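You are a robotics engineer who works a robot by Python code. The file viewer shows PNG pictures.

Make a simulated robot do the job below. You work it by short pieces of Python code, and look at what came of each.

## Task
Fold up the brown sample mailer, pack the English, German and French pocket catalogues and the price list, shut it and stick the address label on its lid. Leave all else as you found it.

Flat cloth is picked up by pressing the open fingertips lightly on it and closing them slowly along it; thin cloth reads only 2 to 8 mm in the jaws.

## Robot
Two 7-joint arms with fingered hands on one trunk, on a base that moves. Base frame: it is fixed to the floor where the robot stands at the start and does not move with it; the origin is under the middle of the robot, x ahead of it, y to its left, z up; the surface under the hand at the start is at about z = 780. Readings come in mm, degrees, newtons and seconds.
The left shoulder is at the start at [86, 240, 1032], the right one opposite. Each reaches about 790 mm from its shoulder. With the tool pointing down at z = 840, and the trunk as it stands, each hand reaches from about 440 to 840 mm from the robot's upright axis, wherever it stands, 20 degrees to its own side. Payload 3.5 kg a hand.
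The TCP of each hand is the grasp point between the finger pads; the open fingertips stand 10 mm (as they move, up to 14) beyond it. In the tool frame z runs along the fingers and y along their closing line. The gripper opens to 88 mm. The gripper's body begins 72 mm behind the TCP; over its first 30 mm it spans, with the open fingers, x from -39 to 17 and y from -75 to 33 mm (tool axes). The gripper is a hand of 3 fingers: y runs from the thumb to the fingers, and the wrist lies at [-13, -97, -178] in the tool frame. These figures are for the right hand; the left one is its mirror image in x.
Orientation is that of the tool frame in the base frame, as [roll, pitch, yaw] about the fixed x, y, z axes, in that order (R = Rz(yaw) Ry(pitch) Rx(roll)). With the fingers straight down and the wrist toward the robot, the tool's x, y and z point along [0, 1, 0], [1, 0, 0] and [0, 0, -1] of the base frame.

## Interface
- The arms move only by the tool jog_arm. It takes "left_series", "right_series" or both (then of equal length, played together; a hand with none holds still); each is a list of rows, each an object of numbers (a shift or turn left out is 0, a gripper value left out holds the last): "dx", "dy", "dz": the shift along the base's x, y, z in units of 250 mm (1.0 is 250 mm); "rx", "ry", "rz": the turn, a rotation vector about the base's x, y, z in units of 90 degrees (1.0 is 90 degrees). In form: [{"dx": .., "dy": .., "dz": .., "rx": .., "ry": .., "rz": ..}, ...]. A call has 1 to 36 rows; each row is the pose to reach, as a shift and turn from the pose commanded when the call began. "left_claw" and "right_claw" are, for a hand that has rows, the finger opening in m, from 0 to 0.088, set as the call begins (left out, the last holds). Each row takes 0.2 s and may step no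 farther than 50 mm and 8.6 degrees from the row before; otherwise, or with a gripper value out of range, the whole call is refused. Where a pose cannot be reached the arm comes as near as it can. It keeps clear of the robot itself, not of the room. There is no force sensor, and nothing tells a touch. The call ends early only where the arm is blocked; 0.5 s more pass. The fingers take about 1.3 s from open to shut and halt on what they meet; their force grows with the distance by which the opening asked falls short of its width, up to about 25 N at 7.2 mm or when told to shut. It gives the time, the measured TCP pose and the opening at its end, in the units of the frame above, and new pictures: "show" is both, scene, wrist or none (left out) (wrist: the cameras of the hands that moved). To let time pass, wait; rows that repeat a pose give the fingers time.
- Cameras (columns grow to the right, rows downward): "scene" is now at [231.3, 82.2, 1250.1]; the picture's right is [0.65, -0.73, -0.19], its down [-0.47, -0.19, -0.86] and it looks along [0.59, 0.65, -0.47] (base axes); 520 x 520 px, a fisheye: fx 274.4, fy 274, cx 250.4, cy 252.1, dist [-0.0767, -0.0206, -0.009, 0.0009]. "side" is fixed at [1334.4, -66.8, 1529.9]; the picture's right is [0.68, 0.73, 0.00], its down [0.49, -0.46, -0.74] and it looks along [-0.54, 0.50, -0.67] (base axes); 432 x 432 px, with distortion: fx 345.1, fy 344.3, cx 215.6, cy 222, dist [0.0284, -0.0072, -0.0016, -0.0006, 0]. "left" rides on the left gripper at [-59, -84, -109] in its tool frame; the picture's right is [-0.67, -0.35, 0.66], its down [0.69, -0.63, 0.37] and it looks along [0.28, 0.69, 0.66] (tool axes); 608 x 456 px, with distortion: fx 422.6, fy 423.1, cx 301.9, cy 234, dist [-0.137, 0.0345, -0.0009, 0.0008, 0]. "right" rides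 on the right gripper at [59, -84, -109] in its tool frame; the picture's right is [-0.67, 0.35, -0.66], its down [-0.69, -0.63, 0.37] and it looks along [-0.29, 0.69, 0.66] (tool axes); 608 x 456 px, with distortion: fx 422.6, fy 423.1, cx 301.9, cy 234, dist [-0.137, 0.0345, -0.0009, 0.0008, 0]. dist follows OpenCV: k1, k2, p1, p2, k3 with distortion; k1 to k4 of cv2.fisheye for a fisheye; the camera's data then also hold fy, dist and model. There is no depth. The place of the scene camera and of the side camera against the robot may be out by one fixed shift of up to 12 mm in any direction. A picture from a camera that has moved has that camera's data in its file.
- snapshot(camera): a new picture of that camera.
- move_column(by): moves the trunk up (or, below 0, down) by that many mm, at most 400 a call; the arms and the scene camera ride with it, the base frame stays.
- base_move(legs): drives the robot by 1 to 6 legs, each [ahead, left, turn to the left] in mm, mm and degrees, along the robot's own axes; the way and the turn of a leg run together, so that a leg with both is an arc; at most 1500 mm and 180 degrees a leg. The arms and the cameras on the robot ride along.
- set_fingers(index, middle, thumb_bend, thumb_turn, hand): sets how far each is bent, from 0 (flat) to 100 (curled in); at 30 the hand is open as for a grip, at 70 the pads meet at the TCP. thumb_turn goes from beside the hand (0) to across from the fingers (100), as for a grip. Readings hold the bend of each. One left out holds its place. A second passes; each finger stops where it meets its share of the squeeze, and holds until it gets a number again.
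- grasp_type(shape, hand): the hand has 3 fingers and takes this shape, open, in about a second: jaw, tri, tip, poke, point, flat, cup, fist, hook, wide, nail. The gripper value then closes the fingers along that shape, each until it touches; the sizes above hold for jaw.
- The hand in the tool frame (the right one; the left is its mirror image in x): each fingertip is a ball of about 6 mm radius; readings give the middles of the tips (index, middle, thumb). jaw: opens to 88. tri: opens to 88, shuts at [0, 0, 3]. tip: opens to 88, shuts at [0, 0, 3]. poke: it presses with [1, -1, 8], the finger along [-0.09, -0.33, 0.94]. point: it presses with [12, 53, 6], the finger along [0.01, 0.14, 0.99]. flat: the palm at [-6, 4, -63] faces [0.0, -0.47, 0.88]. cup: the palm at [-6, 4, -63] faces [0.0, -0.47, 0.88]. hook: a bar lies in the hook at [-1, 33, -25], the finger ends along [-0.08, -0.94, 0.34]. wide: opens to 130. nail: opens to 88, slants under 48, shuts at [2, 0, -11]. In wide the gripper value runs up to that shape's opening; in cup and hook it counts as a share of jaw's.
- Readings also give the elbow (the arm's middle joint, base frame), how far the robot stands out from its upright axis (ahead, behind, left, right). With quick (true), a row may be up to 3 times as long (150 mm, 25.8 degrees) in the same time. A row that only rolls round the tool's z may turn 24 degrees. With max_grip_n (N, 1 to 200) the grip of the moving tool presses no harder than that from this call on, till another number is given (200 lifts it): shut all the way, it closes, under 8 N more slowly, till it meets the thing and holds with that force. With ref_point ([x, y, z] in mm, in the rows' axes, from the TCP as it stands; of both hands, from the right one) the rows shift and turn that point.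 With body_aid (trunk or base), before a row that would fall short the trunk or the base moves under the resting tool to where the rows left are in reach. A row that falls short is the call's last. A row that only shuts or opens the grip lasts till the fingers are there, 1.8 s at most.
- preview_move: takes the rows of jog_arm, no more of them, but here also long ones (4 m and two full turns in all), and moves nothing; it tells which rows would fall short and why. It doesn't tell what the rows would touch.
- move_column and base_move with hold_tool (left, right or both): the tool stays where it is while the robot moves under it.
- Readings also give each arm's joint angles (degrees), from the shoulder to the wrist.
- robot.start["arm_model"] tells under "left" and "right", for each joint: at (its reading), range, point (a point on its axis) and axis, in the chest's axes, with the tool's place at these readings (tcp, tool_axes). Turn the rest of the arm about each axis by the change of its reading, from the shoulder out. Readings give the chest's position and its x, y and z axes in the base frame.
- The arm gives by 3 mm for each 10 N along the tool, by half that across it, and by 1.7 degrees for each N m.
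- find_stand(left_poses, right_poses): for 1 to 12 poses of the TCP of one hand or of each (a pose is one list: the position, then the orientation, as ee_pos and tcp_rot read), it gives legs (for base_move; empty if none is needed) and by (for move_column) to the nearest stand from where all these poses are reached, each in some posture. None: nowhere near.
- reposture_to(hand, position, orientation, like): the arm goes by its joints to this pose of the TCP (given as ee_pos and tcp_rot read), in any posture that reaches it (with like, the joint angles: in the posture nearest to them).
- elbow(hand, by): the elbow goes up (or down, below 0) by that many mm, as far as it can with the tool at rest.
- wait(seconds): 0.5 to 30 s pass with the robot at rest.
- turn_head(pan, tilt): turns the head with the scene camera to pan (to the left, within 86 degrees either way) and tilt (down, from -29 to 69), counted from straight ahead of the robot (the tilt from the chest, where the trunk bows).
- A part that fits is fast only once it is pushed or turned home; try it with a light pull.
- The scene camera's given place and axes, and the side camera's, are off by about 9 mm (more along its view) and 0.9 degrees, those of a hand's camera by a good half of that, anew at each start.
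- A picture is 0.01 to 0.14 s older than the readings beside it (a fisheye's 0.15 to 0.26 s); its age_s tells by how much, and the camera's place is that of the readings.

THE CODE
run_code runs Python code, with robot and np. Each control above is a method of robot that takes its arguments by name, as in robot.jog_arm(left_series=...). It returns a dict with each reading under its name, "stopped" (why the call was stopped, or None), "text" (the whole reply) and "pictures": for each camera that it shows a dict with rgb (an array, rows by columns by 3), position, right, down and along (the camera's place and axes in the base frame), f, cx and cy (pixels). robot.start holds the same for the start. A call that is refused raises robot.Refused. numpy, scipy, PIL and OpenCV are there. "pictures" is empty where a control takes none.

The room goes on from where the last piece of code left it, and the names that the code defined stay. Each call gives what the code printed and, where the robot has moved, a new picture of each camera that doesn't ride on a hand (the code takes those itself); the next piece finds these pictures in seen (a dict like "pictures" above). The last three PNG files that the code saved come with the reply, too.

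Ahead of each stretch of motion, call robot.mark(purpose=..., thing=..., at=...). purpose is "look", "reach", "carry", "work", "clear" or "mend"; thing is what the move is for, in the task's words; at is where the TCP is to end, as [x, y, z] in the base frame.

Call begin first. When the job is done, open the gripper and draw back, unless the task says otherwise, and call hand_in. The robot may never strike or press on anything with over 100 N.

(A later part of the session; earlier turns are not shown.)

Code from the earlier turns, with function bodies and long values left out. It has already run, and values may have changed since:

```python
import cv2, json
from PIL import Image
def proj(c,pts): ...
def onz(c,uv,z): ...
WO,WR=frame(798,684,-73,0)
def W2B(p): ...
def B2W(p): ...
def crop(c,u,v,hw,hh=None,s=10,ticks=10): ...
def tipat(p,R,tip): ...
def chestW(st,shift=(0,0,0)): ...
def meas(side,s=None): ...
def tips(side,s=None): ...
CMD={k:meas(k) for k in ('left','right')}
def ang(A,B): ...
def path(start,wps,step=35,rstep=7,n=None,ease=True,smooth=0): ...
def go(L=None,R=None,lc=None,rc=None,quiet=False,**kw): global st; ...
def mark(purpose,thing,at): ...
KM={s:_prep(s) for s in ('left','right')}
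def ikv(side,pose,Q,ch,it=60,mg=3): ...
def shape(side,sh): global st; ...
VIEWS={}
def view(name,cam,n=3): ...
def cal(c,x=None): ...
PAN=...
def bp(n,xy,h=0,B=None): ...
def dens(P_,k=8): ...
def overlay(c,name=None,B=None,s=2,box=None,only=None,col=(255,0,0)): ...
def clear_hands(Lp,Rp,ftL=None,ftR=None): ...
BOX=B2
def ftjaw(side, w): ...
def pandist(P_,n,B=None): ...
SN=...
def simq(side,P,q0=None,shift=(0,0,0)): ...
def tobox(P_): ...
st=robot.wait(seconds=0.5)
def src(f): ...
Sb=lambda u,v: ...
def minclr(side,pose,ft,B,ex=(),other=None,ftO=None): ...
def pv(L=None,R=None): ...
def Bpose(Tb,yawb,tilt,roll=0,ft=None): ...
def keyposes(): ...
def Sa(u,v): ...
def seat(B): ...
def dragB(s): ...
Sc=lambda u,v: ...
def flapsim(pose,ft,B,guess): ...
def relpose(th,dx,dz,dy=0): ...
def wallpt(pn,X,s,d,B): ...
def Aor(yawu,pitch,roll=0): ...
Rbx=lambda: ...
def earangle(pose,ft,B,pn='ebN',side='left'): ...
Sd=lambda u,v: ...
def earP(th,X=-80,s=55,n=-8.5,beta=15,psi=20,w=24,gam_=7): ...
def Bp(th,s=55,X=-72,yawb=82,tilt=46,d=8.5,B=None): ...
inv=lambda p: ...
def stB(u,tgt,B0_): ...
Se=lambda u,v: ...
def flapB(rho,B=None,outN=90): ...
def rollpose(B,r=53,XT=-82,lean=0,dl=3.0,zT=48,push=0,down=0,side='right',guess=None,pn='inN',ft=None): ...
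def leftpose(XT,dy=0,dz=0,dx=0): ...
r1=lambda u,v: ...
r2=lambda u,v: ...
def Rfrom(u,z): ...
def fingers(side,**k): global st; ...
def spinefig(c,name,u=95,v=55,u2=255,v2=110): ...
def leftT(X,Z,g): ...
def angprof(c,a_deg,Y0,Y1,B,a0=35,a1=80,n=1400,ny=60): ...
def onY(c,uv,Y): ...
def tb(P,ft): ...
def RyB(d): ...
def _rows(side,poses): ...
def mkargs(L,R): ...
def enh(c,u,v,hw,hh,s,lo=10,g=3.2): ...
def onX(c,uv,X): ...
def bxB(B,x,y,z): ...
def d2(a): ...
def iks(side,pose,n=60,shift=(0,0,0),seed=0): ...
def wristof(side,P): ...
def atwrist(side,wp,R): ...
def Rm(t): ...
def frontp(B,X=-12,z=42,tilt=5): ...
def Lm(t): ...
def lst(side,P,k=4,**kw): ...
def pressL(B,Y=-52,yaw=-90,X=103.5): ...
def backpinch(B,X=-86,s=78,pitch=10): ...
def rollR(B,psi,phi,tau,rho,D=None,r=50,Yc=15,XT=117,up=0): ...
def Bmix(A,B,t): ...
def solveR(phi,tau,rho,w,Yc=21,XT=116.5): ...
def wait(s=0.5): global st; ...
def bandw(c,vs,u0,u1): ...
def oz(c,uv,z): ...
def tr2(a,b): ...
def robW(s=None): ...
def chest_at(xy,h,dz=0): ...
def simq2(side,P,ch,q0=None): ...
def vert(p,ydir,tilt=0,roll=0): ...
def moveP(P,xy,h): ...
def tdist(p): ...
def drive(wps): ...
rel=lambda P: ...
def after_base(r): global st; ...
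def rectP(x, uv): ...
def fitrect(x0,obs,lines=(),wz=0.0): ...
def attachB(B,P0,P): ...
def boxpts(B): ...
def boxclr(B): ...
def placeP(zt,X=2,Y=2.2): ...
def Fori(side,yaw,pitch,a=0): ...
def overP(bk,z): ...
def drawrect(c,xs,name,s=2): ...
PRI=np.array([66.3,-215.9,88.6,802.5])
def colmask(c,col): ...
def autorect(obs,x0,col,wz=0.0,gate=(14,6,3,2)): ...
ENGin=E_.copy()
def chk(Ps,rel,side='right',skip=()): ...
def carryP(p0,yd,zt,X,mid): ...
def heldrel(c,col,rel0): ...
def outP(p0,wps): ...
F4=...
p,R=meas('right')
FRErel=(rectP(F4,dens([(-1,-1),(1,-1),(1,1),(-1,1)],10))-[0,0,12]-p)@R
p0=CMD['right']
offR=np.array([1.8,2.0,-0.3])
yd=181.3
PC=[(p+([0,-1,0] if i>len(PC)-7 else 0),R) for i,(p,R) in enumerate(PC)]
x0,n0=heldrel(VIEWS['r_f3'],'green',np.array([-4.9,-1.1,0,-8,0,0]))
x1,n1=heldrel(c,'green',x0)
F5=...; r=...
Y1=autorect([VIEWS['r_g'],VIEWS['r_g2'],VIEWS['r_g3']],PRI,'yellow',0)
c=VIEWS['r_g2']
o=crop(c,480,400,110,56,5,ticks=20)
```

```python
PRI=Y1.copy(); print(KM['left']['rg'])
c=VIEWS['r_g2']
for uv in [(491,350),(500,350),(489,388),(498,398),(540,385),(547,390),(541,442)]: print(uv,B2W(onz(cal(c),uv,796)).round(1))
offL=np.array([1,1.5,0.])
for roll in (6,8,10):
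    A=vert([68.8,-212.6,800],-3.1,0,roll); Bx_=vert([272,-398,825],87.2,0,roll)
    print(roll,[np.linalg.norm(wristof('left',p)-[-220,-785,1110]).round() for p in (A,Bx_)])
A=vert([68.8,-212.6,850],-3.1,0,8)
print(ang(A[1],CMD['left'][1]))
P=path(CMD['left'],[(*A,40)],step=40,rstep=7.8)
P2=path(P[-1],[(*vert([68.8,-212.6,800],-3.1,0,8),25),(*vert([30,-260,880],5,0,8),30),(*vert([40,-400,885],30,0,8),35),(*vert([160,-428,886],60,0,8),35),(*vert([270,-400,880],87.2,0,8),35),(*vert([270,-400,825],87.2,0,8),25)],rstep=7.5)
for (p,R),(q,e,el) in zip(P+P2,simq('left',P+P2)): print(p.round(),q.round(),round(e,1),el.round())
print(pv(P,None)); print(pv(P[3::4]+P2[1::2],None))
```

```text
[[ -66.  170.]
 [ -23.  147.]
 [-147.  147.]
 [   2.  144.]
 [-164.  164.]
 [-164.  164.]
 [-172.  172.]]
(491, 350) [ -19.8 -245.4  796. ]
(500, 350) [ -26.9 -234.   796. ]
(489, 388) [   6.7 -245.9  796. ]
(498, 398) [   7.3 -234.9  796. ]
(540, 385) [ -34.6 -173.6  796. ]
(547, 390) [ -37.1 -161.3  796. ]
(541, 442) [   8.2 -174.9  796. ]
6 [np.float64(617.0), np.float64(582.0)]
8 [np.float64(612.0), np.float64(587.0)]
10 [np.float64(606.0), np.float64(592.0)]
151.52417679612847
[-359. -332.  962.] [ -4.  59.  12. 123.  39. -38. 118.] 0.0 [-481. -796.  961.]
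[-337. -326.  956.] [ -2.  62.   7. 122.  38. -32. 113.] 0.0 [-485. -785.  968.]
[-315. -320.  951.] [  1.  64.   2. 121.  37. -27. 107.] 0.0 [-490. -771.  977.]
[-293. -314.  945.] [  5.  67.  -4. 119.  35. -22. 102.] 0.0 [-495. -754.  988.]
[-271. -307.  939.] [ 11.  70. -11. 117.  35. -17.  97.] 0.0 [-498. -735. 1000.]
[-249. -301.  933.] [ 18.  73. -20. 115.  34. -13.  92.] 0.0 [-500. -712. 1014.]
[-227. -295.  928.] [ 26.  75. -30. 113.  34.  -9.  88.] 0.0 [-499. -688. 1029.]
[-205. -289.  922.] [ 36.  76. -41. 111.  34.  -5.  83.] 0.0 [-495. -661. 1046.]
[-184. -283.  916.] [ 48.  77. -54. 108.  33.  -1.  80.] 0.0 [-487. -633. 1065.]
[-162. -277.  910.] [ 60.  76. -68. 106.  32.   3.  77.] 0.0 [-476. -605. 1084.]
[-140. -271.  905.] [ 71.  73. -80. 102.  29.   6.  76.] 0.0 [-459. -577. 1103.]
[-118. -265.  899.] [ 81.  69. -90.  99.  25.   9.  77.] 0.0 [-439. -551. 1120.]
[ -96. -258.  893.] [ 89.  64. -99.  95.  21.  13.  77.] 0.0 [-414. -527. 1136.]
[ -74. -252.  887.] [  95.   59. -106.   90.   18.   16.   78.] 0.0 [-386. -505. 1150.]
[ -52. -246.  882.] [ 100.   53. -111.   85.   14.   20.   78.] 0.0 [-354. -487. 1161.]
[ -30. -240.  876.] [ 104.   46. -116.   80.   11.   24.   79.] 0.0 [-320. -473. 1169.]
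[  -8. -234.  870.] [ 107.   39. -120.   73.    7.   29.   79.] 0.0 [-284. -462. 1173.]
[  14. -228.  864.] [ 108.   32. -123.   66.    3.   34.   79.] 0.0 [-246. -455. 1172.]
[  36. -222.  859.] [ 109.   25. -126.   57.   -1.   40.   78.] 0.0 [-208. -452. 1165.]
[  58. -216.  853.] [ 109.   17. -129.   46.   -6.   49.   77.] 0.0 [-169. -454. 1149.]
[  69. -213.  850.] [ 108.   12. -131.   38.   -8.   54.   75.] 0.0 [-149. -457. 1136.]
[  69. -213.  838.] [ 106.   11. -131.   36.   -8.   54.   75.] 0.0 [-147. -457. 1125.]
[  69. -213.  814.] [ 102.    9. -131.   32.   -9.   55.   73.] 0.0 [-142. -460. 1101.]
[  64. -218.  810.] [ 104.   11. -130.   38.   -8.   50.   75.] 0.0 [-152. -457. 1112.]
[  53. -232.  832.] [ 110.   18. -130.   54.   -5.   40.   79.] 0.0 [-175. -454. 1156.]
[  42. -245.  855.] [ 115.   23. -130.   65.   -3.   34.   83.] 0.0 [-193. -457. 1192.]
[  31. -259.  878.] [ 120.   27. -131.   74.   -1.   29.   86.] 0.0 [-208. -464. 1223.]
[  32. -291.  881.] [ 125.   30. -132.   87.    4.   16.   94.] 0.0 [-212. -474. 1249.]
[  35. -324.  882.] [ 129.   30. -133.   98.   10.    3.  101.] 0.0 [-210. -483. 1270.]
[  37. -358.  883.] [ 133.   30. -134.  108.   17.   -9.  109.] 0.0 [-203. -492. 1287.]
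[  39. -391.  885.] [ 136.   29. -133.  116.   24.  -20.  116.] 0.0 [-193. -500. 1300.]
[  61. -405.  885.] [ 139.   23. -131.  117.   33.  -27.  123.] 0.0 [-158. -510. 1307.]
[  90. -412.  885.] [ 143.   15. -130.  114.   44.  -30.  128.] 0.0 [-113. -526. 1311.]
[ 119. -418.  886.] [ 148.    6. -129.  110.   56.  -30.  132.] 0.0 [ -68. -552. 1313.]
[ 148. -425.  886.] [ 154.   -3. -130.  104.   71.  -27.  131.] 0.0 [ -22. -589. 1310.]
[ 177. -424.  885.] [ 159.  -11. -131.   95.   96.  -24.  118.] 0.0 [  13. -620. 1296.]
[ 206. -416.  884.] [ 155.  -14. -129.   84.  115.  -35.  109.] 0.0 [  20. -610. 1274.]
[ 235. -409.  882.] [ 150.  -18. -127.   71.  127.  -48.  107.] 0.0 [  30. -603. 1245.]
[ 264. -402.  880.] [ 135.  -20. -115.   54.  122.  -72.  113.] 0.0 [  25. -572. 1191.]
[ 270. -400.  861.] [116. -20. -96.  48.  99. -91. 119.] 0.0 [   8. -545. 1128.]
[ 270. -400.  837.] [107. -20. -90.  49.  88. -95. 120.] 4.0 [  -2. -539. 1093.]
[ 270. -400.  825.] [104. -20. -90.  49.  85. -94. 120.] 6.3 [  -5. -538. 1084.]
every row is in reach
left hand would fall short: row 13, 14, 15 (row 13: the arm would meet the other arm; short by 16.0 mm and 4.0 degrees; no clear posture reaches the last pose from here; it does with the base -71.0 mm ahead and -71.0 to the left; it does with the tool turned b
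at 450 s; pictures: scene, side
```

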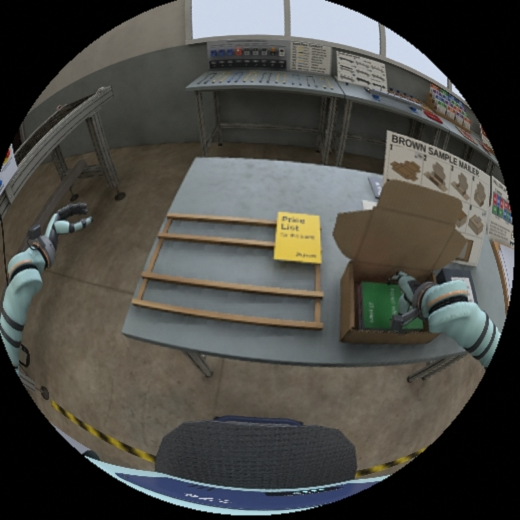

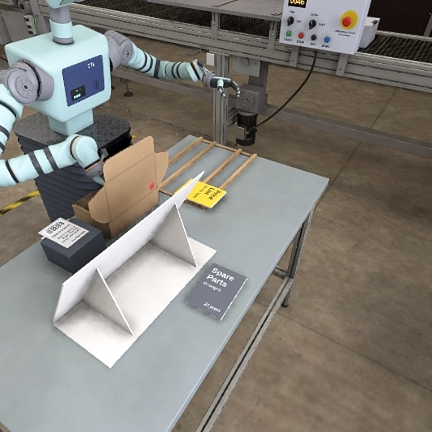

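```python
p0=CMD['right']
for roll in (4,6,8,10):
    W_=[(np.r_[p0[0][:2],876],p0[1]),vert([150,-410,886],45,0,roll),vert([25,-370,886],5,0,roll),vert([30,-260,860],-3,0,roll),vert([68.8,-214,835],-3.1,0,roll),vert([68.8,-214,799],-3.1,0,roll)]
    P=path(p0,W_,step=45,rstep=7.8); print('R',roll,len(P),pv(None,P))
    print([ (q.round().tolist(),round(e,1),el.round().tolist()) for q,e,el in simq('right',P)][-1])
for roll in (6,8):
    W_=[vert([68.8,-212.6,850],-3.1,0,roll),vert([68.8,-212.6,799],-3.1,0,roll),vert([30,-260,880],5,0,roll),vert([40,-400,885],30,0,roll),vert([160,-428,886],60,0,roll),vert([270,-400,880],87.2,0,roll),vert([270,-400,825],87.2,0,roll)]
    P=path(CMD['left'],W_,step=70,rstep=14); Q=path(p0,[(np.r_[p0[0][:2],900],p0[1]),vert([560,-400,980],87)],n=8); Q+= [Q[-1]]*(len(P)-8)
    print('L',roll,len(P),pv(P,Q))
```

```text
R 4 18 right hand would fall short: row 6, 7, 8, 9, 10, 11, 12, 13, 14, 15, 16, 17, 18 (row 6: joint 7 at its end (1 is at the shoulder); short by 8.0 mm and 3.0 degrees; the last pose is in reach with the trunk moved by -100.0 mm; with body_aid the robot looks for a
([95.0, -9.0, -144.0, 5.0, 161.0, -112.0, 166.0], np.float64(11.9), [109.0, -493.0, 1037.0])
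R 6 18 right hand would fall short: row 7, 8, 9, 10, 11, 12, 13, 14, 15, 16, 17, 18 (row 7: the arm would meet the robot's body; short by 10.0 mm and 3.0 degrees; the last pose is in reach with the trunk moved by -100.0 mm; with body_aid the robot looks for a place f
([101.0, -5.0, -144.0, 19.0, 159.0, -104.0, 169.0], np.float64(8.3), [115.0, -481.0, 1070.0])
R 8 18 right hand would fall short: row 8, 9, 10, 11, 12, 13, 14, 15, 16 (row 8: the arm would meet the robot's body; short by 25.0 mm and 9.0 degrees; another posture of the arm reaches the last pose; with body_aid the robot looks for a place from which the rows are
([97.0, -8.0, -143.0, 11.0, 156.0, -106.0, 168.0], np.float64(2.3), [109.0, -490.0, 1048.0])
R 10 18 right hand would fall short: row 8, 9, 10, 11, 12, 13, 14, 15, 16 (row 8: the arm would meet the robot's body; short by 18.0 mm and 6.0 degrees; another posture of the arm reaches the last pose; with body_aid the robot looks for a place from which the rows are
([83.0, -13.0, 8.0, 18.0, 4.0, -121.0, 167.0], np.float64(0.0), [111.0, -496.0, 1028.0])
L 6 21 left hand would fall short: row 20, 21 (row 20: the arm would meet the robot's body; short by 24.0 mm and 5.0 degrees; no clear posture reaches the last pose from here; it does with the base -71.0 mm ahead and -71.0 to the left; with body_aid the robot looks f
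L 8 21 left hand would fall short: row 20, 21 (row 20: the arm would meet the robot's body; short by 34.0 mm and 7.0 degrees; no clear posture reaches the last pose from here; it does with the base -71.0 mm ahead and -71.0 to the left; with body_aid the robot looks f
at 450 s; pictures: scene, side
```

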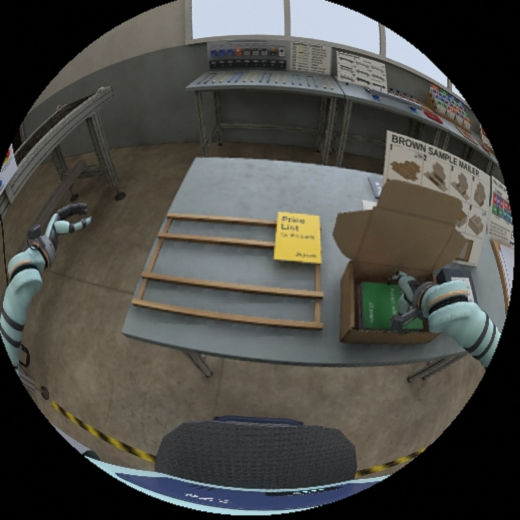

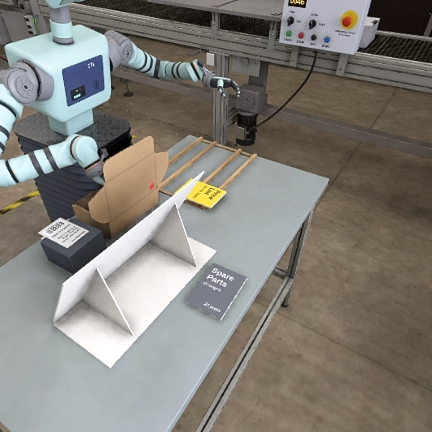

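```python
print([k for k in st.keys()]); print({k:st[k] for k in st if 'stand' in k or 'out' in k or 'robot' in k})
print('start',robW(robot.start))
sc=[(k,robW(v['st'])) for k,v in VIEWS.items() if v.get('cam')=='scene' and 'st' in v]
last=None
for k,(p,h) in sc:
    if last is None or np.linalg.norm(p-last)>20: print(k,p.round(),round(h),np.round(WR.T@VIEWS[k]['along'],2)); last=p
```

```text
['stopped', 'text', 't', 'left_ee_pos', 'left_tcp_rot', 'left_gripper_width', 'left_shape', 'left_bend', 'left_fingertips', 'left_joint angles', 'left_elbow', 'right_ee_pos', 'right_tcp_rot', 'right_gripper_width', 'right_shape', 'right_bend', 'right_fingertips', 'right_joint angles', 'right_elbow', "right joints allow a turn about the tool's z of", 'trunk travel left (down, up)', 'robot x, y, heading', 'stands out', 'chest position', 'chest axes', 'head pan, tilt', 'pictures']
{"right joints allow a turn about the tool's z of": [40.0, -300.0], 'robot x, y, heading': [5.3, 420.4, 18.2], 'stands out': [534.0, 256.0, 576.0, 567.0]}
start (array([ 419.7, -961.4]), 72.9)
C3 [-595.  -59.] 1 [ 0.5  0.1 -0.8]
s45 [  20. -835.] 91 [-0.1  0.6 -0.8]
at 450 s; pictures: none, as the robot has not moved
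```

```python
tw=np.array([[-5.3,55.3,-1.3],[9.5,54.5,0.5],[-0.7,-58,-3.2]])
for tl in (-1.4,1.4): print(tl,(tw@vert([0,0,0],-3.1,tl,7)[1].T).round(1).tolist())
def overL(bk,z,tl=-1.4): return vert(np.r_[bk[:2],z]-offL,bk[2]-90,tl,7)
A=overL(PRI,846)
PL=path(CMD['left'],[(*A,40)],step=40,rstep=7.9)
p0=CMD['right']; PR=[(p0[0]+[0,-0.5,-0.3],p0[1])]+path((p0[0]+[0,-0.5,0],p0[1]),[(p0[0]+[0,-1,12],p0[1],12),(np.r_[p0[0][:2]+[0,-2],872],p0[1],26),(np.r_[p0[0][:2]+[6,-12],897],p0[1],26)],smooth=0.6)
print(len(PL),len(PR),pv(PL,PR))
ftw=np.array([[-5,65,-8],[10,66,-7],[-0.6,-65.5,-8]])
for p in PL[::2]+[PL[-1]]: print(p[0].round(),minclr('left',p,ftw,BOX,ex=[('blue',SN),('green',SN)]))
ft=np.array([[5.5,60.3,-3.9],[-10.4,61,-3],[0.5,-61.3,-4.8]])
for p in PR: print(p[0].round(),minclr('right',(p[0]+offR,p[1]),ft,BOX))
```

```text
-1.4 [[54.9, -8.4, -0.7], [54.9, 6.5, -0.7], [-57.9, 2.0, 4.5]]
1.4 [[54.9, -8.4, 2.0], [54.9, 6.5, 2.0], [-58.0, 2.1, 1.7]]
21 6 every row is in reach
[-359. -332.  962.] (99, '')
[-315. -320.  950.] (99, '')
[-271. -308.  938.] (99, '')
[-228. -296.  926.] (99, '')
[-184. -284.  914.] (87.1, 'rack:t_tip')
[-140. -272.  903.] (75.3, 'rack:t_tip')
[ -96. -259.  891.] (66.3, 'rack:t_tip')
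[ -53. -247.  879.] (59.9, 'rack:t_tip')
[  -9. -235.  867.] (55.7, 'rack:t_tip')
[  35. -223.  855.] (53.2, 'rack:t_tip')
[  68. -214.  846.] (43.1, 'yellow:i_tip')
[  68. -214.  846.] (43.1, 'yellow:i_tip')
[ 268. -402.  812.] (4.5, 'back:m_tip')
[ 268. -402.  819.] (5.1, 'back:m_tip')
[ 268. -402.  837.] (6.6, 'back:m_tip')
[ 268. -403.  862.] (9.0, 'lid:m_tip')
[ 271. -409.  886.] (16.1, 'lid:m_tip')
[ 274. -413.  897.] (21.4, 'lid:m_tip')
at 450 s; pictures: scene, side
```

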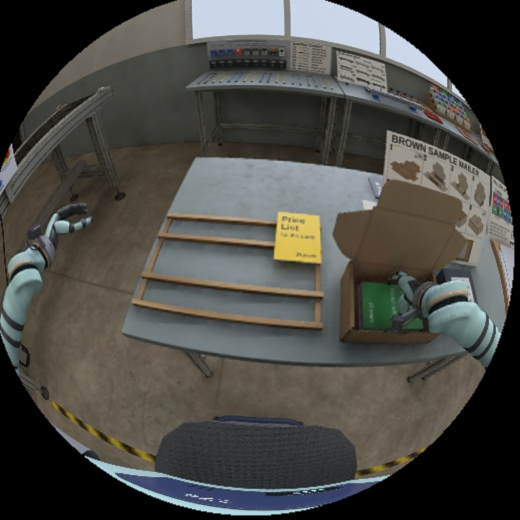

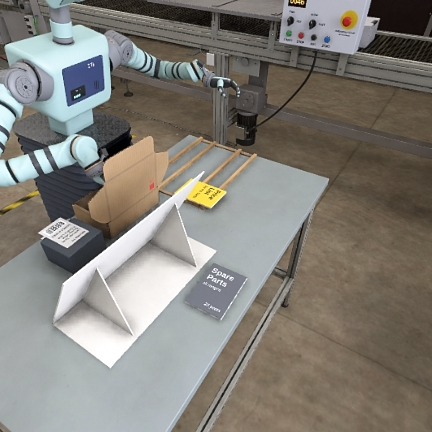

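```python
def overL(bk,z,tl=1.4): return vert(np.r_[bk[:2],z]-offL,bk[2]-90,tl,7)
PL=path(CMD['left'],[(*overL(PRI,842),40)],step=40,rstep=7.9); print(pv(PL,PR))
mark('reach','price list',[68.8,-212.6,797])
r=shape('left','wide'); print(r['stopped'])
r=go(PL,PR,lc=120,rc=109,max_grip_n=16); print(r['stopped'])
c=view('l_p','left'); Y2=autorect([c],PRI,'yellow',0); drawrect(c,[Y2],'Sa.png')
c=view('r_out','right'); F6=autorect([c],F5,'green',0); print(tobox(np.r_[F6[:2],F6[3]])); overlay(c,'h.png')
```

```text
every row is in reach
None
  >> left joints allow a turn about the tool's z of: [10.0, -60.0]
  >> right joints allow a turn about the tool's z of: [40.0, -160.0]
left tcp [  68.8 -214.   843.9] off [1.  0.2 1.9] ang 0.2 w 120.8 q [ 107.   14. -127.   41.  -10.   52.   76.] elbow [-162. -454. 1135.]
    tips [[133.6, -223.9, 853.2], [134.9, -209.4, 853.6], [2.8, -211.9, 851.7]] tool [[-5.2, 65.4, -8.3], [9.3, 65.9, -6.9], [-0.5, -65.8, -9.6]] [18.0, 19.0, 0.0, 100.0]
right tcp [ 275.9 -411.3  894.4] off [ 1.9  1.8 -2.6] ang 0.2 w 109.9 q [  30.   73.  -22.  142.   76. -104.  100.] elbow [ 533. -648. 1027.]
    tips [[273.6, -352.9, 898.1], [287.7, -350.4, 897.1], [272.2, -471.5, 899.1]] tool [[5.2, 58.2, -3.8], [-8.8, 61.4, -2.8], [0.8, -60.3, -4.6]] [24.0, 23.0, 0.0, 100.0]
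None
yellow [  65.7 -216.1   88.4  800.4] n 524 of 873 rms 0.28
green [ 271.1 -399.5   -3.3  817.8] n 573 of 718 rms 0.47
[-1.4  0.9 35.4]
at 456 s; pictures: scene, side, Sa.png, h.png
```

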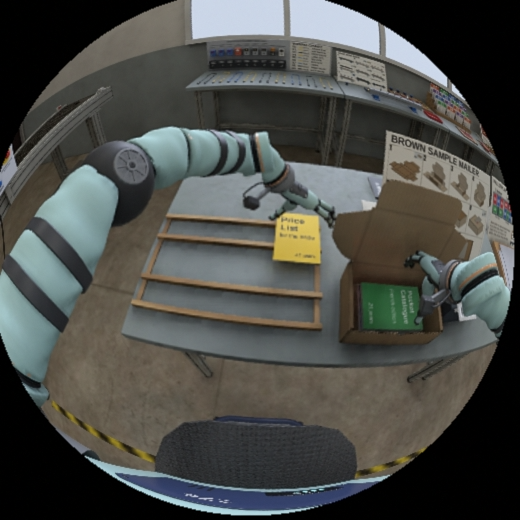

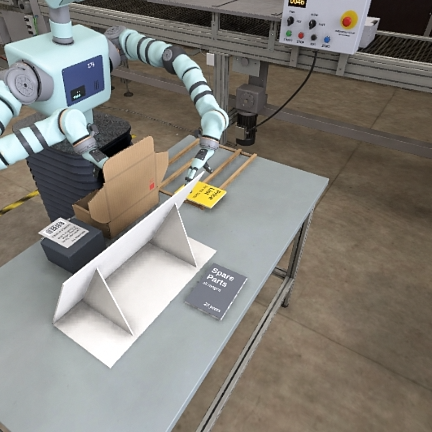

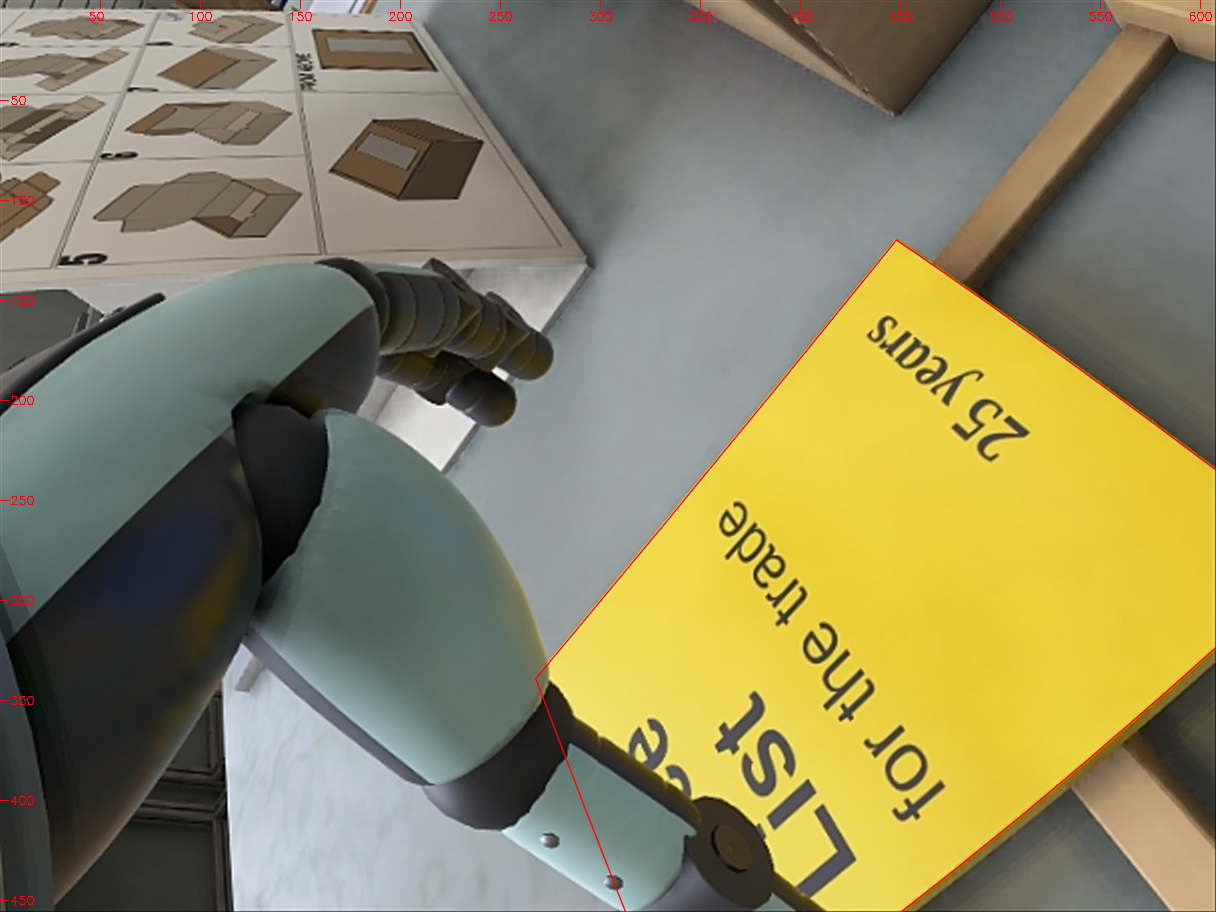

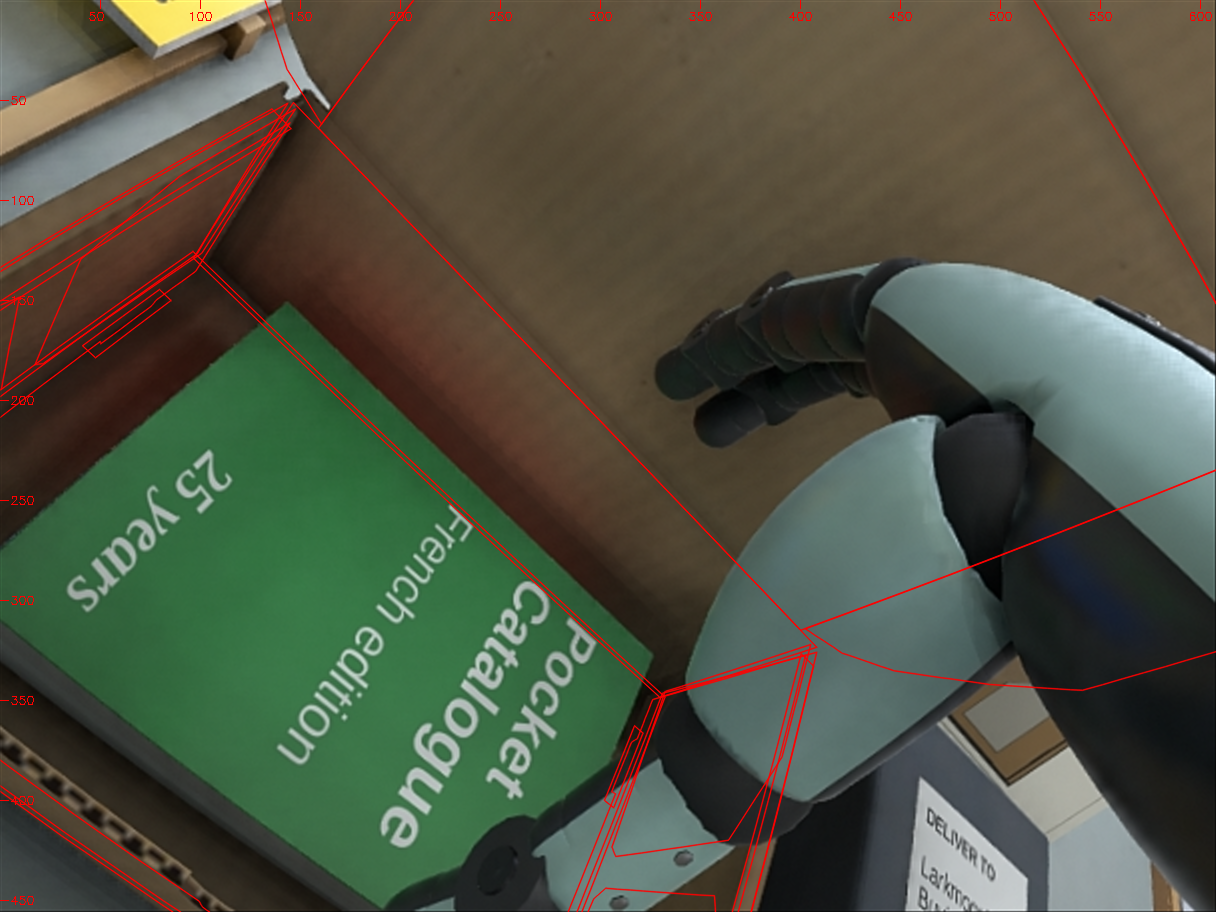

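```python
PRI=Y2.copy(); offL=np.array([1,0.2,1.5]); tg=PRI+[1.2,1.0,0,0]
P=path(CMD['left'],[(*overL(tg,816),22),(*overL(tg,797.5),12)],step=25,rstep=5); print(len(P),pv(P,None))
r=go(P,None); print(r['stopped'])
c=view('l_p2','left'); Y3=autorect([c],PRI,'yellow',0); drawrect(c,[Y3,Y3-[0,0,0,5]],'Sa.png')
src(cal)
uv=proj(cal(c),W2B(tips('left'))); print(uv.round(1))
```

```text
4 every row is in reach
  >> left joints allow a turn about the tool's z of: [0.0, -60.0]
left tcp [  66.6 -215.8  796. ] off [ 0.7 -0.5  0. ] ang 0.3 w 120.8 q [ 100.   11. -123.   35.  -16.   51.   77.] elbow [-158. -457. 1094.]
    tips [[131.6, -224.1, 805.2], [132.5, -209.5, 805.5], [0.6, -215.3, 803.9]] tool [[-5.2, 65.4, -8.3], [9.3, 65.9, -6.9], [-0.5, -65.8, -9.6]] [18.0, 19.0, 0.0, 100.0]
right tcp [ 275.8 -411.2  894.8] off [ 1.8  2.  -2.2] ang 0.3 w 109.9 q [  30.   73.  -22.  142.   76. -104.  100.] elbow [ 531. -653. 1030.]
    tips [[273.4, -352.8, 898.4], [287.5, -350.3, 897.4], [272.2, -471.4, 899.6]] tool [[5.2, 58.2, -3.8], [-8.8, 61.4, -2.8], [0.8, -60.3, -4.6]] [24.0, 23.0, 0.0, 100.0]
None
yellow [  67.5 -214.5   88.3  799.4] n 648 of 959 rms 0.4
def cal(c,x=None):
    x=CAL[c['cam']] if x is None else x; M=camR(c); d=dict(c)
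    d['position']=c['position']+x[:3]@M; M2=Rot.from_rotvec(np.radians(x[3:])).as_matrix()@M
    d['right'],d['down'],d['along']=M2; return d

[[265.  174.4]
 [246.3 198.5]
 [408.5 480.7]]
at 457 s; pictures: scene, side, Sa.png
```

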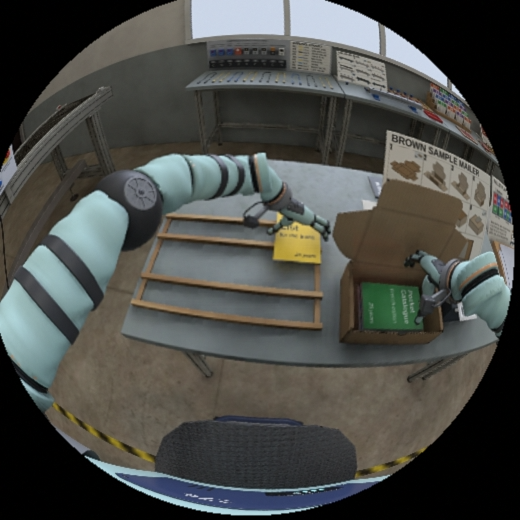

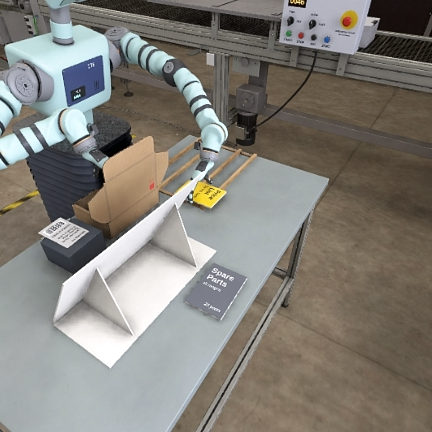

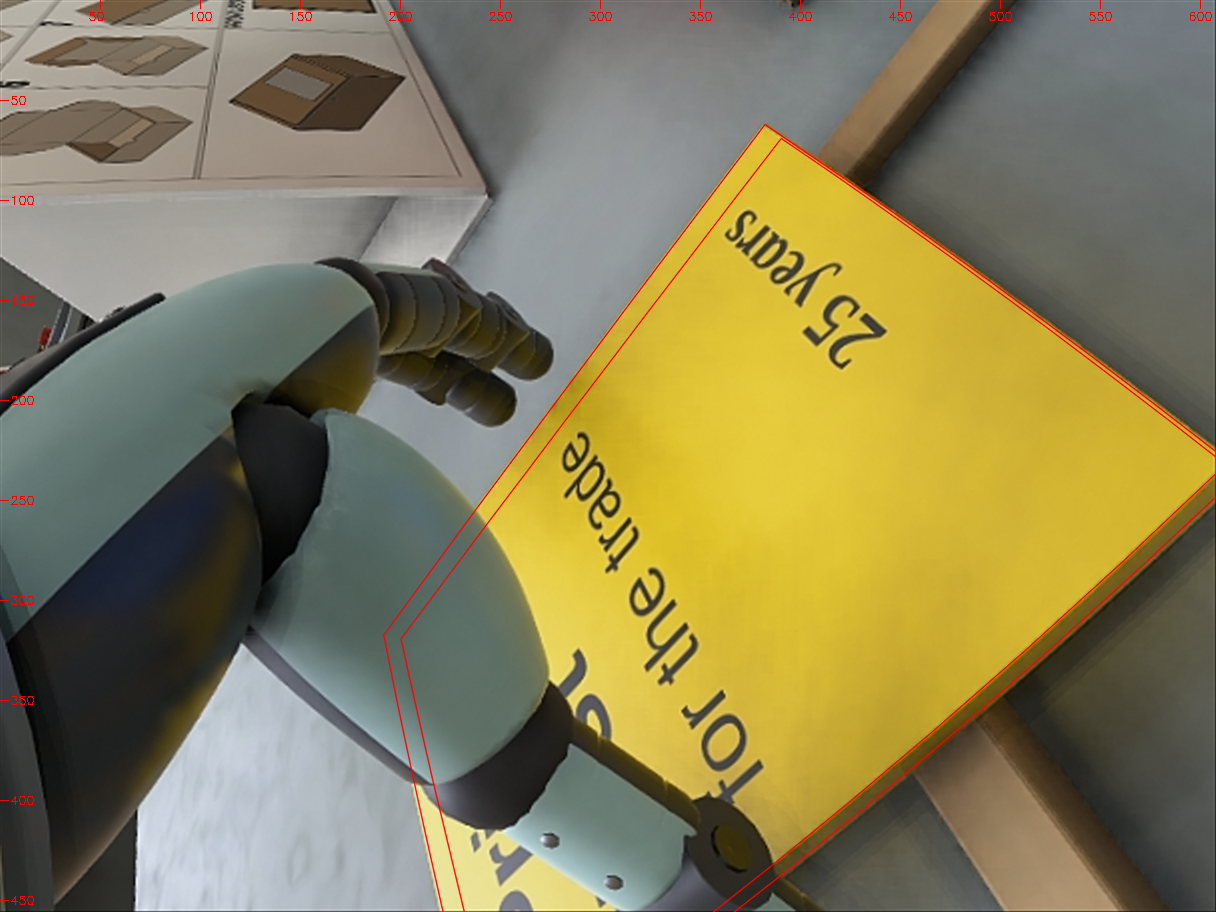

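```python
PRI=Y3.copy(); p1=(CMD['left'][0]+[1.5,1,-0.7],CMD['left'][1])
r=go([p1]*5,None,lc=92); print(r['stopped'])
c=view('l_p3','left'); Y4=autorect([c],PRI,'yellow',0); drawrect(c,[Y4,Y4-[0,0,0,6]],'Sa.png')
```

```text
>> left joints allow a turn about the tool's z of: [0.0, -60.0]
left tcp [  69.1 -214.7  797.2] off [ 1.7 -0.4  1.9] ang 0.3 w 99.5 q [ 100.   11. -123.   34.  -16.   52.   76.] elbow [-153. -457. 1092.]
    tips [[122.4, -222.0, 798.5], [123.9, -207.4, 798.7], [9.5, -213.4, 799.5]] tool [[-5.5, 53.6, -0.6], [9.0, 54.6, 1.0], [-0.2, -59.5, -3.9]] [28.0, 27.0, 1.0, 99.0]
right tcp [ 276.  -411.5  894.8] off [ 1.9  1.7 -2.2] ang 0.1 w 109.9 q [  30.   73.  -22.  142.   76. -104.  100.] elbow [ 531. -653. 1030.]
    tips [[273.6, -353.1, 898.5], [287.8, -350.6, 897.5], [272.2, -471.6, 899.5]] tool [[5.2, 58.2, -3.8], [-8.8, 61.4, -2.8], [0.8, -60.3, -4.6]] [24.0, 23.0, 0.0, 100.0]
None
yellow [  67.  -215.1   88.3  799.9] n 570 of 880 rms 0.48
at 459 s; pictures: scene, side, Sa.png
```

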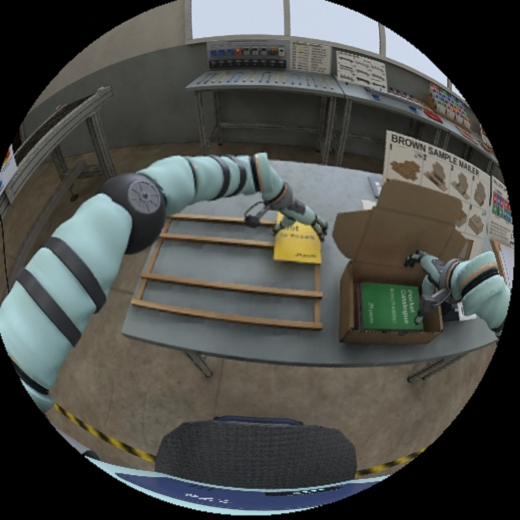

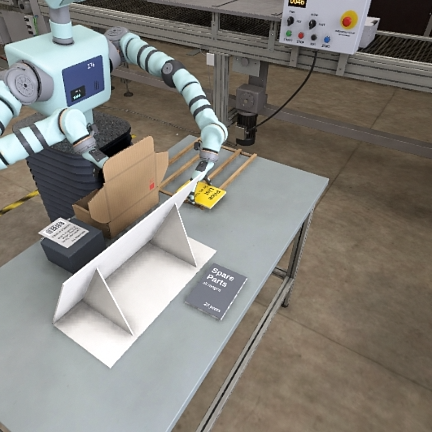

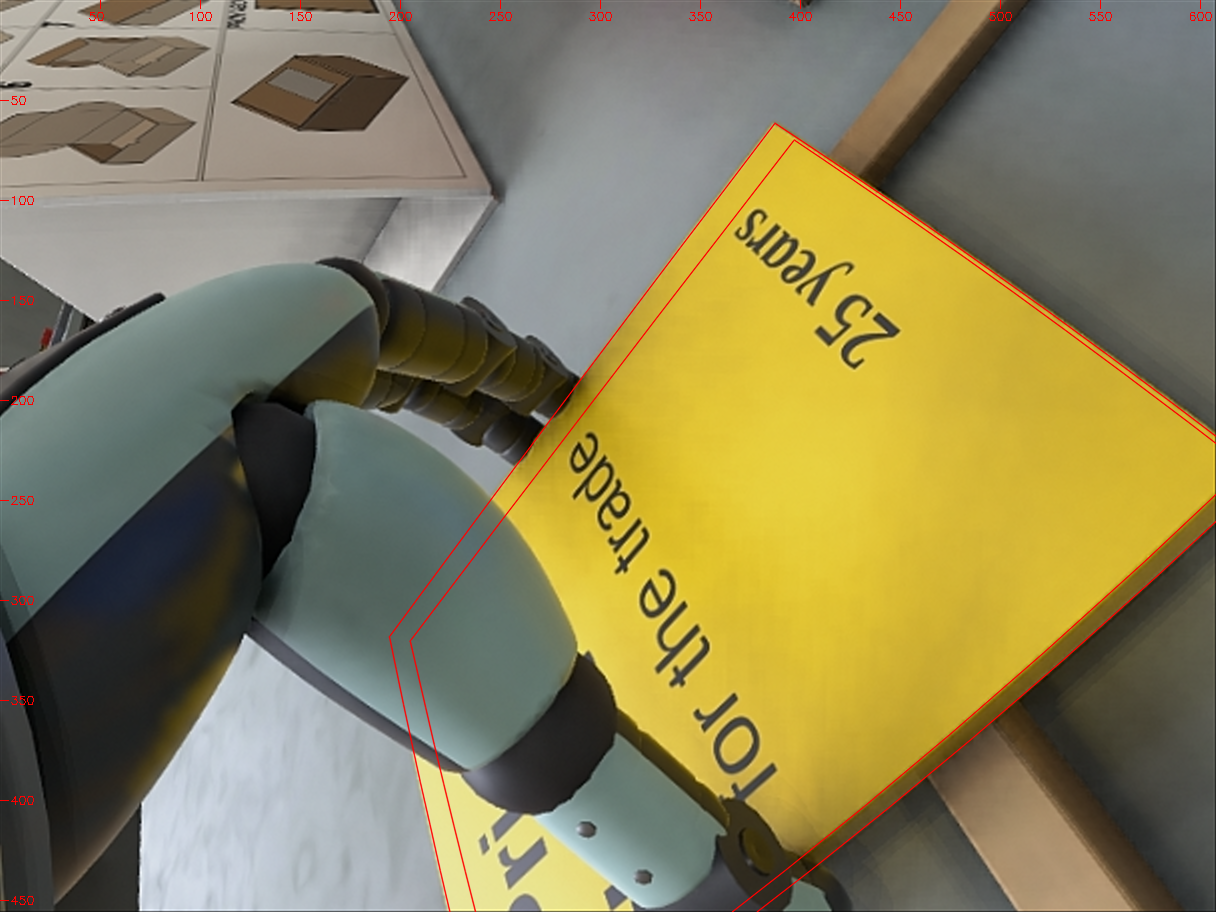

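```python
def BB(th,bN=0,bF=None,bt=0,B=None):
    B=B or BOX; return dict(B,lid=th+90-B['back'],dN=bN,dF=bN if bF is None else bF,tuck=bt)
def flappose(side,th,be,yaw,pitch=20,s=100,w=60,hook=13,press=0,B=None):
    """index tip hooks the dust flap's outer edge, later rests on its outer face"""
    sg=-1 if side=='left' else 1; n='dN' if sg<0 else 'dF'; Bq=BB(th,be,B=B); R=Fori(side,yaw,pitch,Bq['a']); ft=ftjaw(side,w)
    if be>=yaw: t=bp(n,(sg*(160-hook),141.3+s),-8+press,Bq)
    else:
        zh=np.r_[R[:2,2],0]; zh/=np.linalg.norm(zh); t=bp(n,(sg*160,141.3+s),-2,Bq)+hook*zh+(6-press)*R[:,1]
    return tipat(t,R,ft[0])
def yawof(be): return float(np.interp(be,[0,50,96],[50,48,32]))
KEYS=[(-4,0),(-2,15),(0,30),(3,45),(6,60),(10,75),(14,90),(18,95),(30,96),(43,97),(55,98)]
for stand in ((268,-925),(268,-955)):
    ch=chest_at(np.array(stand,float),87.2); print(stand)
    for side,q0 in (('left',[0,40,0,120,30,-30,110]),('right',[0,40,0,120,30,-30,110])):
        Ps=[flappose(side,th,be,yawof(be)) for th,be in KEYS]; qs=simq2(side,Ps,ch,q0)
        for i in (0,3,6,8,10):
            th,be=KEYS[i]; print(' ',side,th,be,tobox(Ps[i][0]).round(),qs[i][0].round(),round(qs[i][1],1),qs[i][2].round(),minclr(side,Ps[i],ftjaw(side,60),BB(th,be),ex=[('dN',('i_tip','m_tip','i4','m4')),('dF',('i_tip','m_tip','i4','m4')),('blue',SN),('green',SN),('yellow',SN)]))
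print(clear_hands([flappose('left',th,be,yawof(be)) for th,be in KEYS],[flappose('right',th,be,yawof(be)) for th,be in KEYS],ftjaw('left',60),ftjaw('right',60)))
print(KM['right']['rg'].tolist())
```

```text
(268, -925)
  left -4 0 [-132.   71.  165.] [ 26.  14. -10. 119.  12. -71. 121.] 0.0 [ -13. -724.  835.] (2.1, 'dN:i3')
  left 3 45 [-115.   15.  163.] [ 19.  13. -13. 129.  10. -75. 121.] 0.0 [ -11. -766.  820.] (2.3, 'dN:i3')
  left 14 90 [-90. -27. 151.] [ 14.  22. -16. 134.  22. -66. 115.] 0.0 [ -62. -788.  829.] (15.8, 'dN:i3')
  left 30 96 [-86. -48. 128.] [  8.  23. -18. 135.  20. -60. 113.] 0.0 [ -72. -818.  828.] (16.7, 'dN:i3')
  left 55 98 [-84. -66.  83.] [  2.  23. -21. 131.  11. -48. 110.] 0.0 [ -71. -857.  827.] (-2.5, 'spN:m_tip')
  right -4 0 [132.  71. 165.] [ 29.   6. -14. 116.   3. -73. 122.] 0.0 [ 532. -744.  830.] (2.1, 'dF:i3')
  right 3 45 [115.  15. 163.] [ 21.   4. -19. 126.   1. -77. 121.] 0.0 [ 524. -785.  816.] (2.3, 'dF:i3')
  right 14 90 [ 90. -27. 151.] [ 17.  13. -22. 132.  14. -71. 116.] 0.0 [ 569. -807.  816.] (15.8, 'dF:i3')
  right 30 96 [ 86. -48. 128.] [ 12.  15. -25. 133.  11. -64. 114.] 0.0 [ 581. -835.  814.] (16.7, 'dF:i3')
  right 55 98 [ 84. -66.  83.] [  5.  16. -28. 129.   2. -53. 114.] 0.0 [ 585. -874.  813.] (-2.5, 'spF:m_tip')
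(268, -955)
  left -4 0 [-132.   71.  165.] [ 31.  15.  -9. 112.  12. -68. 121.] 0.0 [ -13. -732.  845.] (2.1, 'dN:i3')
  left 3 45 [-115.   15.  163.] [ 23.  13. -12. 124.  11. -73. 121.] 0.0 [ -11. -772.  828.] (2.3, 'dN:i3')
  left 14 90 [-90. -27. 151.] [ 18.  22. -15. 128.  24. -65. 114.] 0.0 [ -60. -793.  834.] (15.8, 'dN:i3')
  left 30 96 [-86. -48. 128.] [ 13.  24. -17. 129.  22. -59. 112.] 0.0 [ -70. -821.  831.] (16.7, 'dN:i3')
  left 55 98 [-84. -66.  83.] [  7.  23. -19. 126.  14. -48. 109.] 0.0 [ -68. -859.  826.] (-2.5, 'spN:m_tip')
  right -4 0 [132.  71. 165.] [ 33.   7. -13. 110.   4. -71. 122.] 0.0 [ 534. -751.  841.] (2.1, 'dF:i3')
  right 3 45 [115.  15. 163.] [ 25.   5. -17. 121.   2. -75. 122.] 0.0 [ 526. -791.  823.] (2.3, 'dF:i3')
  right 14 90 [ 90. -27. 151.] [ 21.  13. -21. 126.  15. -69. 115.] 0.0 [ 569. -812.  821.] (15.8, 'dF:i3')
  right 30 96 [ 86. -48. 128.] [ 16.  15. -23. 127.  13. -63. 114.] 0.0 [ 579. -839.  817.] (16.7, 'dF:i3')
  right 55 98 [ 84. -66.  83.] [ 10.  15. -26. 124.   5. -53. 113.] 0.0 [ 582. -876.  813.] (-2.5, 'spF:m_tip')
[188. 188. 178. 160. 148. 136. 123. 118. 117. 116. 114.]
[[-66.0, 170.0], [-23.0, 147.0], [-147.0, 147.0], [2.0, 144.0], [-164.0, 164.0], [-164.0, 164.0], [-172.0, 172.0]]
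at 459 s; pictures: none, as the robot has not moved
```

```python
p,R=meas('left'); PRIrel=(rectP(Y4,dens([(-1,-1),(1,-1),(1,1),(-1,1)],10))-[0,0,6]-p)@R; print(PRIrel.mean(0))
p0=CMD['left']
def lp(p,yd): return vert(p,yd,1.4,7)
PC=path(p0,[(p0[0]+[0,0,9],p0[1],6),(p0[0]+[-4,-3,28],p0[1],14),(*lp([22,-255,862],20),28),(*lp([-5,-330,884],62),30),(*lp([-10,-376,886],91.2),30)],step=30,rstep=7.5,smooth=0.8)
def chkL(Ps,rel):
    ft=np.array(st['left_fingertips'])
    for p,R in Ps:
        Q=(p+offL)+rel@R.T
        d={n:float(pandist(Q,n).min()) for n in PAN if n!='base'}; k=min(d,key=d.get)
        print(p.round(),round(np.degrees(np.arctan2(R[1,1],R[0,1]))),'booklet',k,round(d[k]),'hand',minclr('left',(p+offL,R),ft,BOX,ex=[(n,SN) for n in ('blue','green','yellow','rack')]))
chkL(PC[::2]+[PC[-1]],PRIrel); print(len(PC),pv(PC,None))
legs,tr=drive([((268,-935),87.2)]); print(legs)
chkL([moveP(PC[-1],t[0],t[1]) if len(t)==2 else moveP(PC[-1],np.array(t[:2]),t[2]) for t in tr],PRIrel)
for t in tr:
    P_=moveP(meas('right'),t[0],t[1]) if len(t)==2 else moveP(meas('right'),np.array(t[:2]),t[2]); print(P_[0].round(),minclr('right',P_,np.array(st['right_fingertips']),BOX))
```

```text
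[-0.9 -2.2  3.2]
[  67. -214.  798.] -2 booklet outN 59 hand (14.6, 'table:i_tip')
[  64. -217.  816.] -2 booklet outN 60 hand (32.7, 'table:i_tip')
[  43. -236.  842.] 9 booklet dN 52 hand (58.4, 'table:i_tip')
[  21. -261.  863.] 23 booklet dN 44 hand (69.7, 'dN:i_pip')
[  11. -286.  871.] 37 booklet dN 39 hand (68.7, 'dN:i_pip')
[   2. -312.  879.] 52 booklet dN 40 hand (74.6, 'dN:i_pip')
[  -6. -336.  884.] 66 booklet dN 44 hand (85.6, 'dN:i_pip')
[  -8. -359.  885.] 80 booklet dN 52 hand (97.1, 'dN:i_pip')
[ -10. -376.  886.] 91 booklet dN 61 hand (99, '')
[ -10. -376.  886.] 91 booklet dN 61 hand (99, '')
17 every row is in reach
[[-96.41971498672564, -249.10193337472973, -4.0]]
[  18. -385.  886.] 91 booklet dN 40 hand (82.8, 'dN:i_pip')
[  46. -394.  886.] 90 booklet dN 29 hand (60.7, 'dN:i3')
[  75. -404.  886.] 90 booklet spN 33 hand (45.0, 'dN:i4')
[ 103. -413.  886.] 90 booklet spN 32 hand (41.1, 'dN:i4')
[ 131. -423.  886.] 89 booklet spN 32 hand (38.8, 'spN:i_tip')
[ 159. -433.  886.] 89 booklet spN 32 hand (30.3, 'spN:i_tip')
[ 187. -443.  886.] 88 booklet spN 32 hand (32.0, 'spN:m_tip')
[ 214. -454.  886.] 88 booklet spN 32 hand (47.4, 'inN:m_tip')
[ 242. -464.  886.] 88 booklet spN 32 hand (55.1, 'front:t_tip')
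[ 270. -475.  886.] 87 booklet front 34 hand (60.7, 'front:i_tip')
[ 304. -422.  895.] (30.8, 'lid:m_tip')
[ 332. -434.  895.] (40.6, 'lid:m_tip')
[ 360. -445.  895.] (39.2, 'spF:m_tip')
[ 388. -457.  895.] (36.8, 'disp:m_tip')
[ 415. -468.  895.] (31.9, 'label:m_tip')
[ 443. -480.  895.] (31.5, 'label:m_tip')
[ 470. -493.  895.] (31.5, 'label:m_tip')
[ 498. -505.  895.] (31.5, 'label:m_tip')
[ 525. -517.  895.] (33.7, 'label:i_tip')
[ 553. -530.  895.] (47.7, 'label:i_tip')
at 459 s; pictures: scene, side
```

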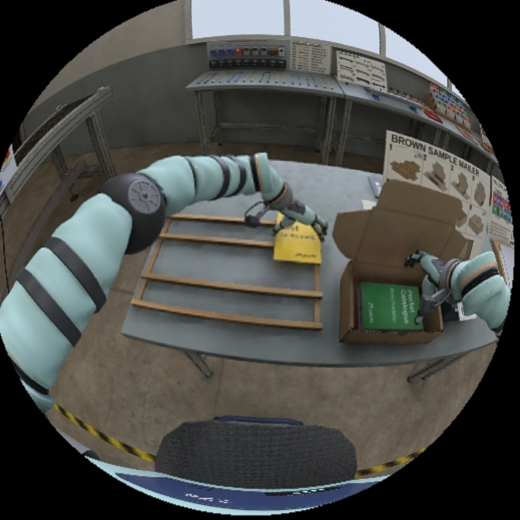

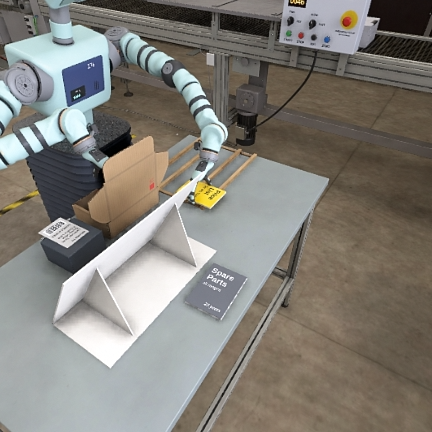

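```python
def heldlevel(c,side,col,rel,dz):
    """fit the held cover as a level rectangle, starting from where it should be"""
    p,R=meas(side,c['st']); Q=p+rel@R.T; cen=Q.mean(0); d=Q[10]-Q[0]
    x0=np.r_[cen[:2],np.degrees(np.arctan2(d[1],d[0])),cen[2]+dz]; x=autorect([c],x0,col,0); return x,(x-x0).round(1)
mark('carry','price list',[273,-398,823])
r=go(PC[:3],None,quiet=True); print(r['stopped'],r['left_gripper_width'])
c=view('l_p4','left',1); x,e=heldlevel(c,'left','yellow',PRIrel,6); print(e)
if np.abs(e).max()<3.5 and not r['stopped']:
    r=go(PC[3:],None); print(r['stopped'])
    c=view('l_p5','left'); x,e=heldlevel(c,'left','yellow',PRIrel,6); print(e)
Image.fromarray(np.asarray(c['rgb'])).save('h.png')
```

```text
>> left joints allow a turn about the tool's z of: [10.0, -60.0]
None 99.0
yellow [  64.1 -218.3   88.5  815.2] n 456 of 874 rms 0.94
[ 0.6 -1.2  0.2 -4. ]
at 460 s; pictures: scene, side, h.png
```

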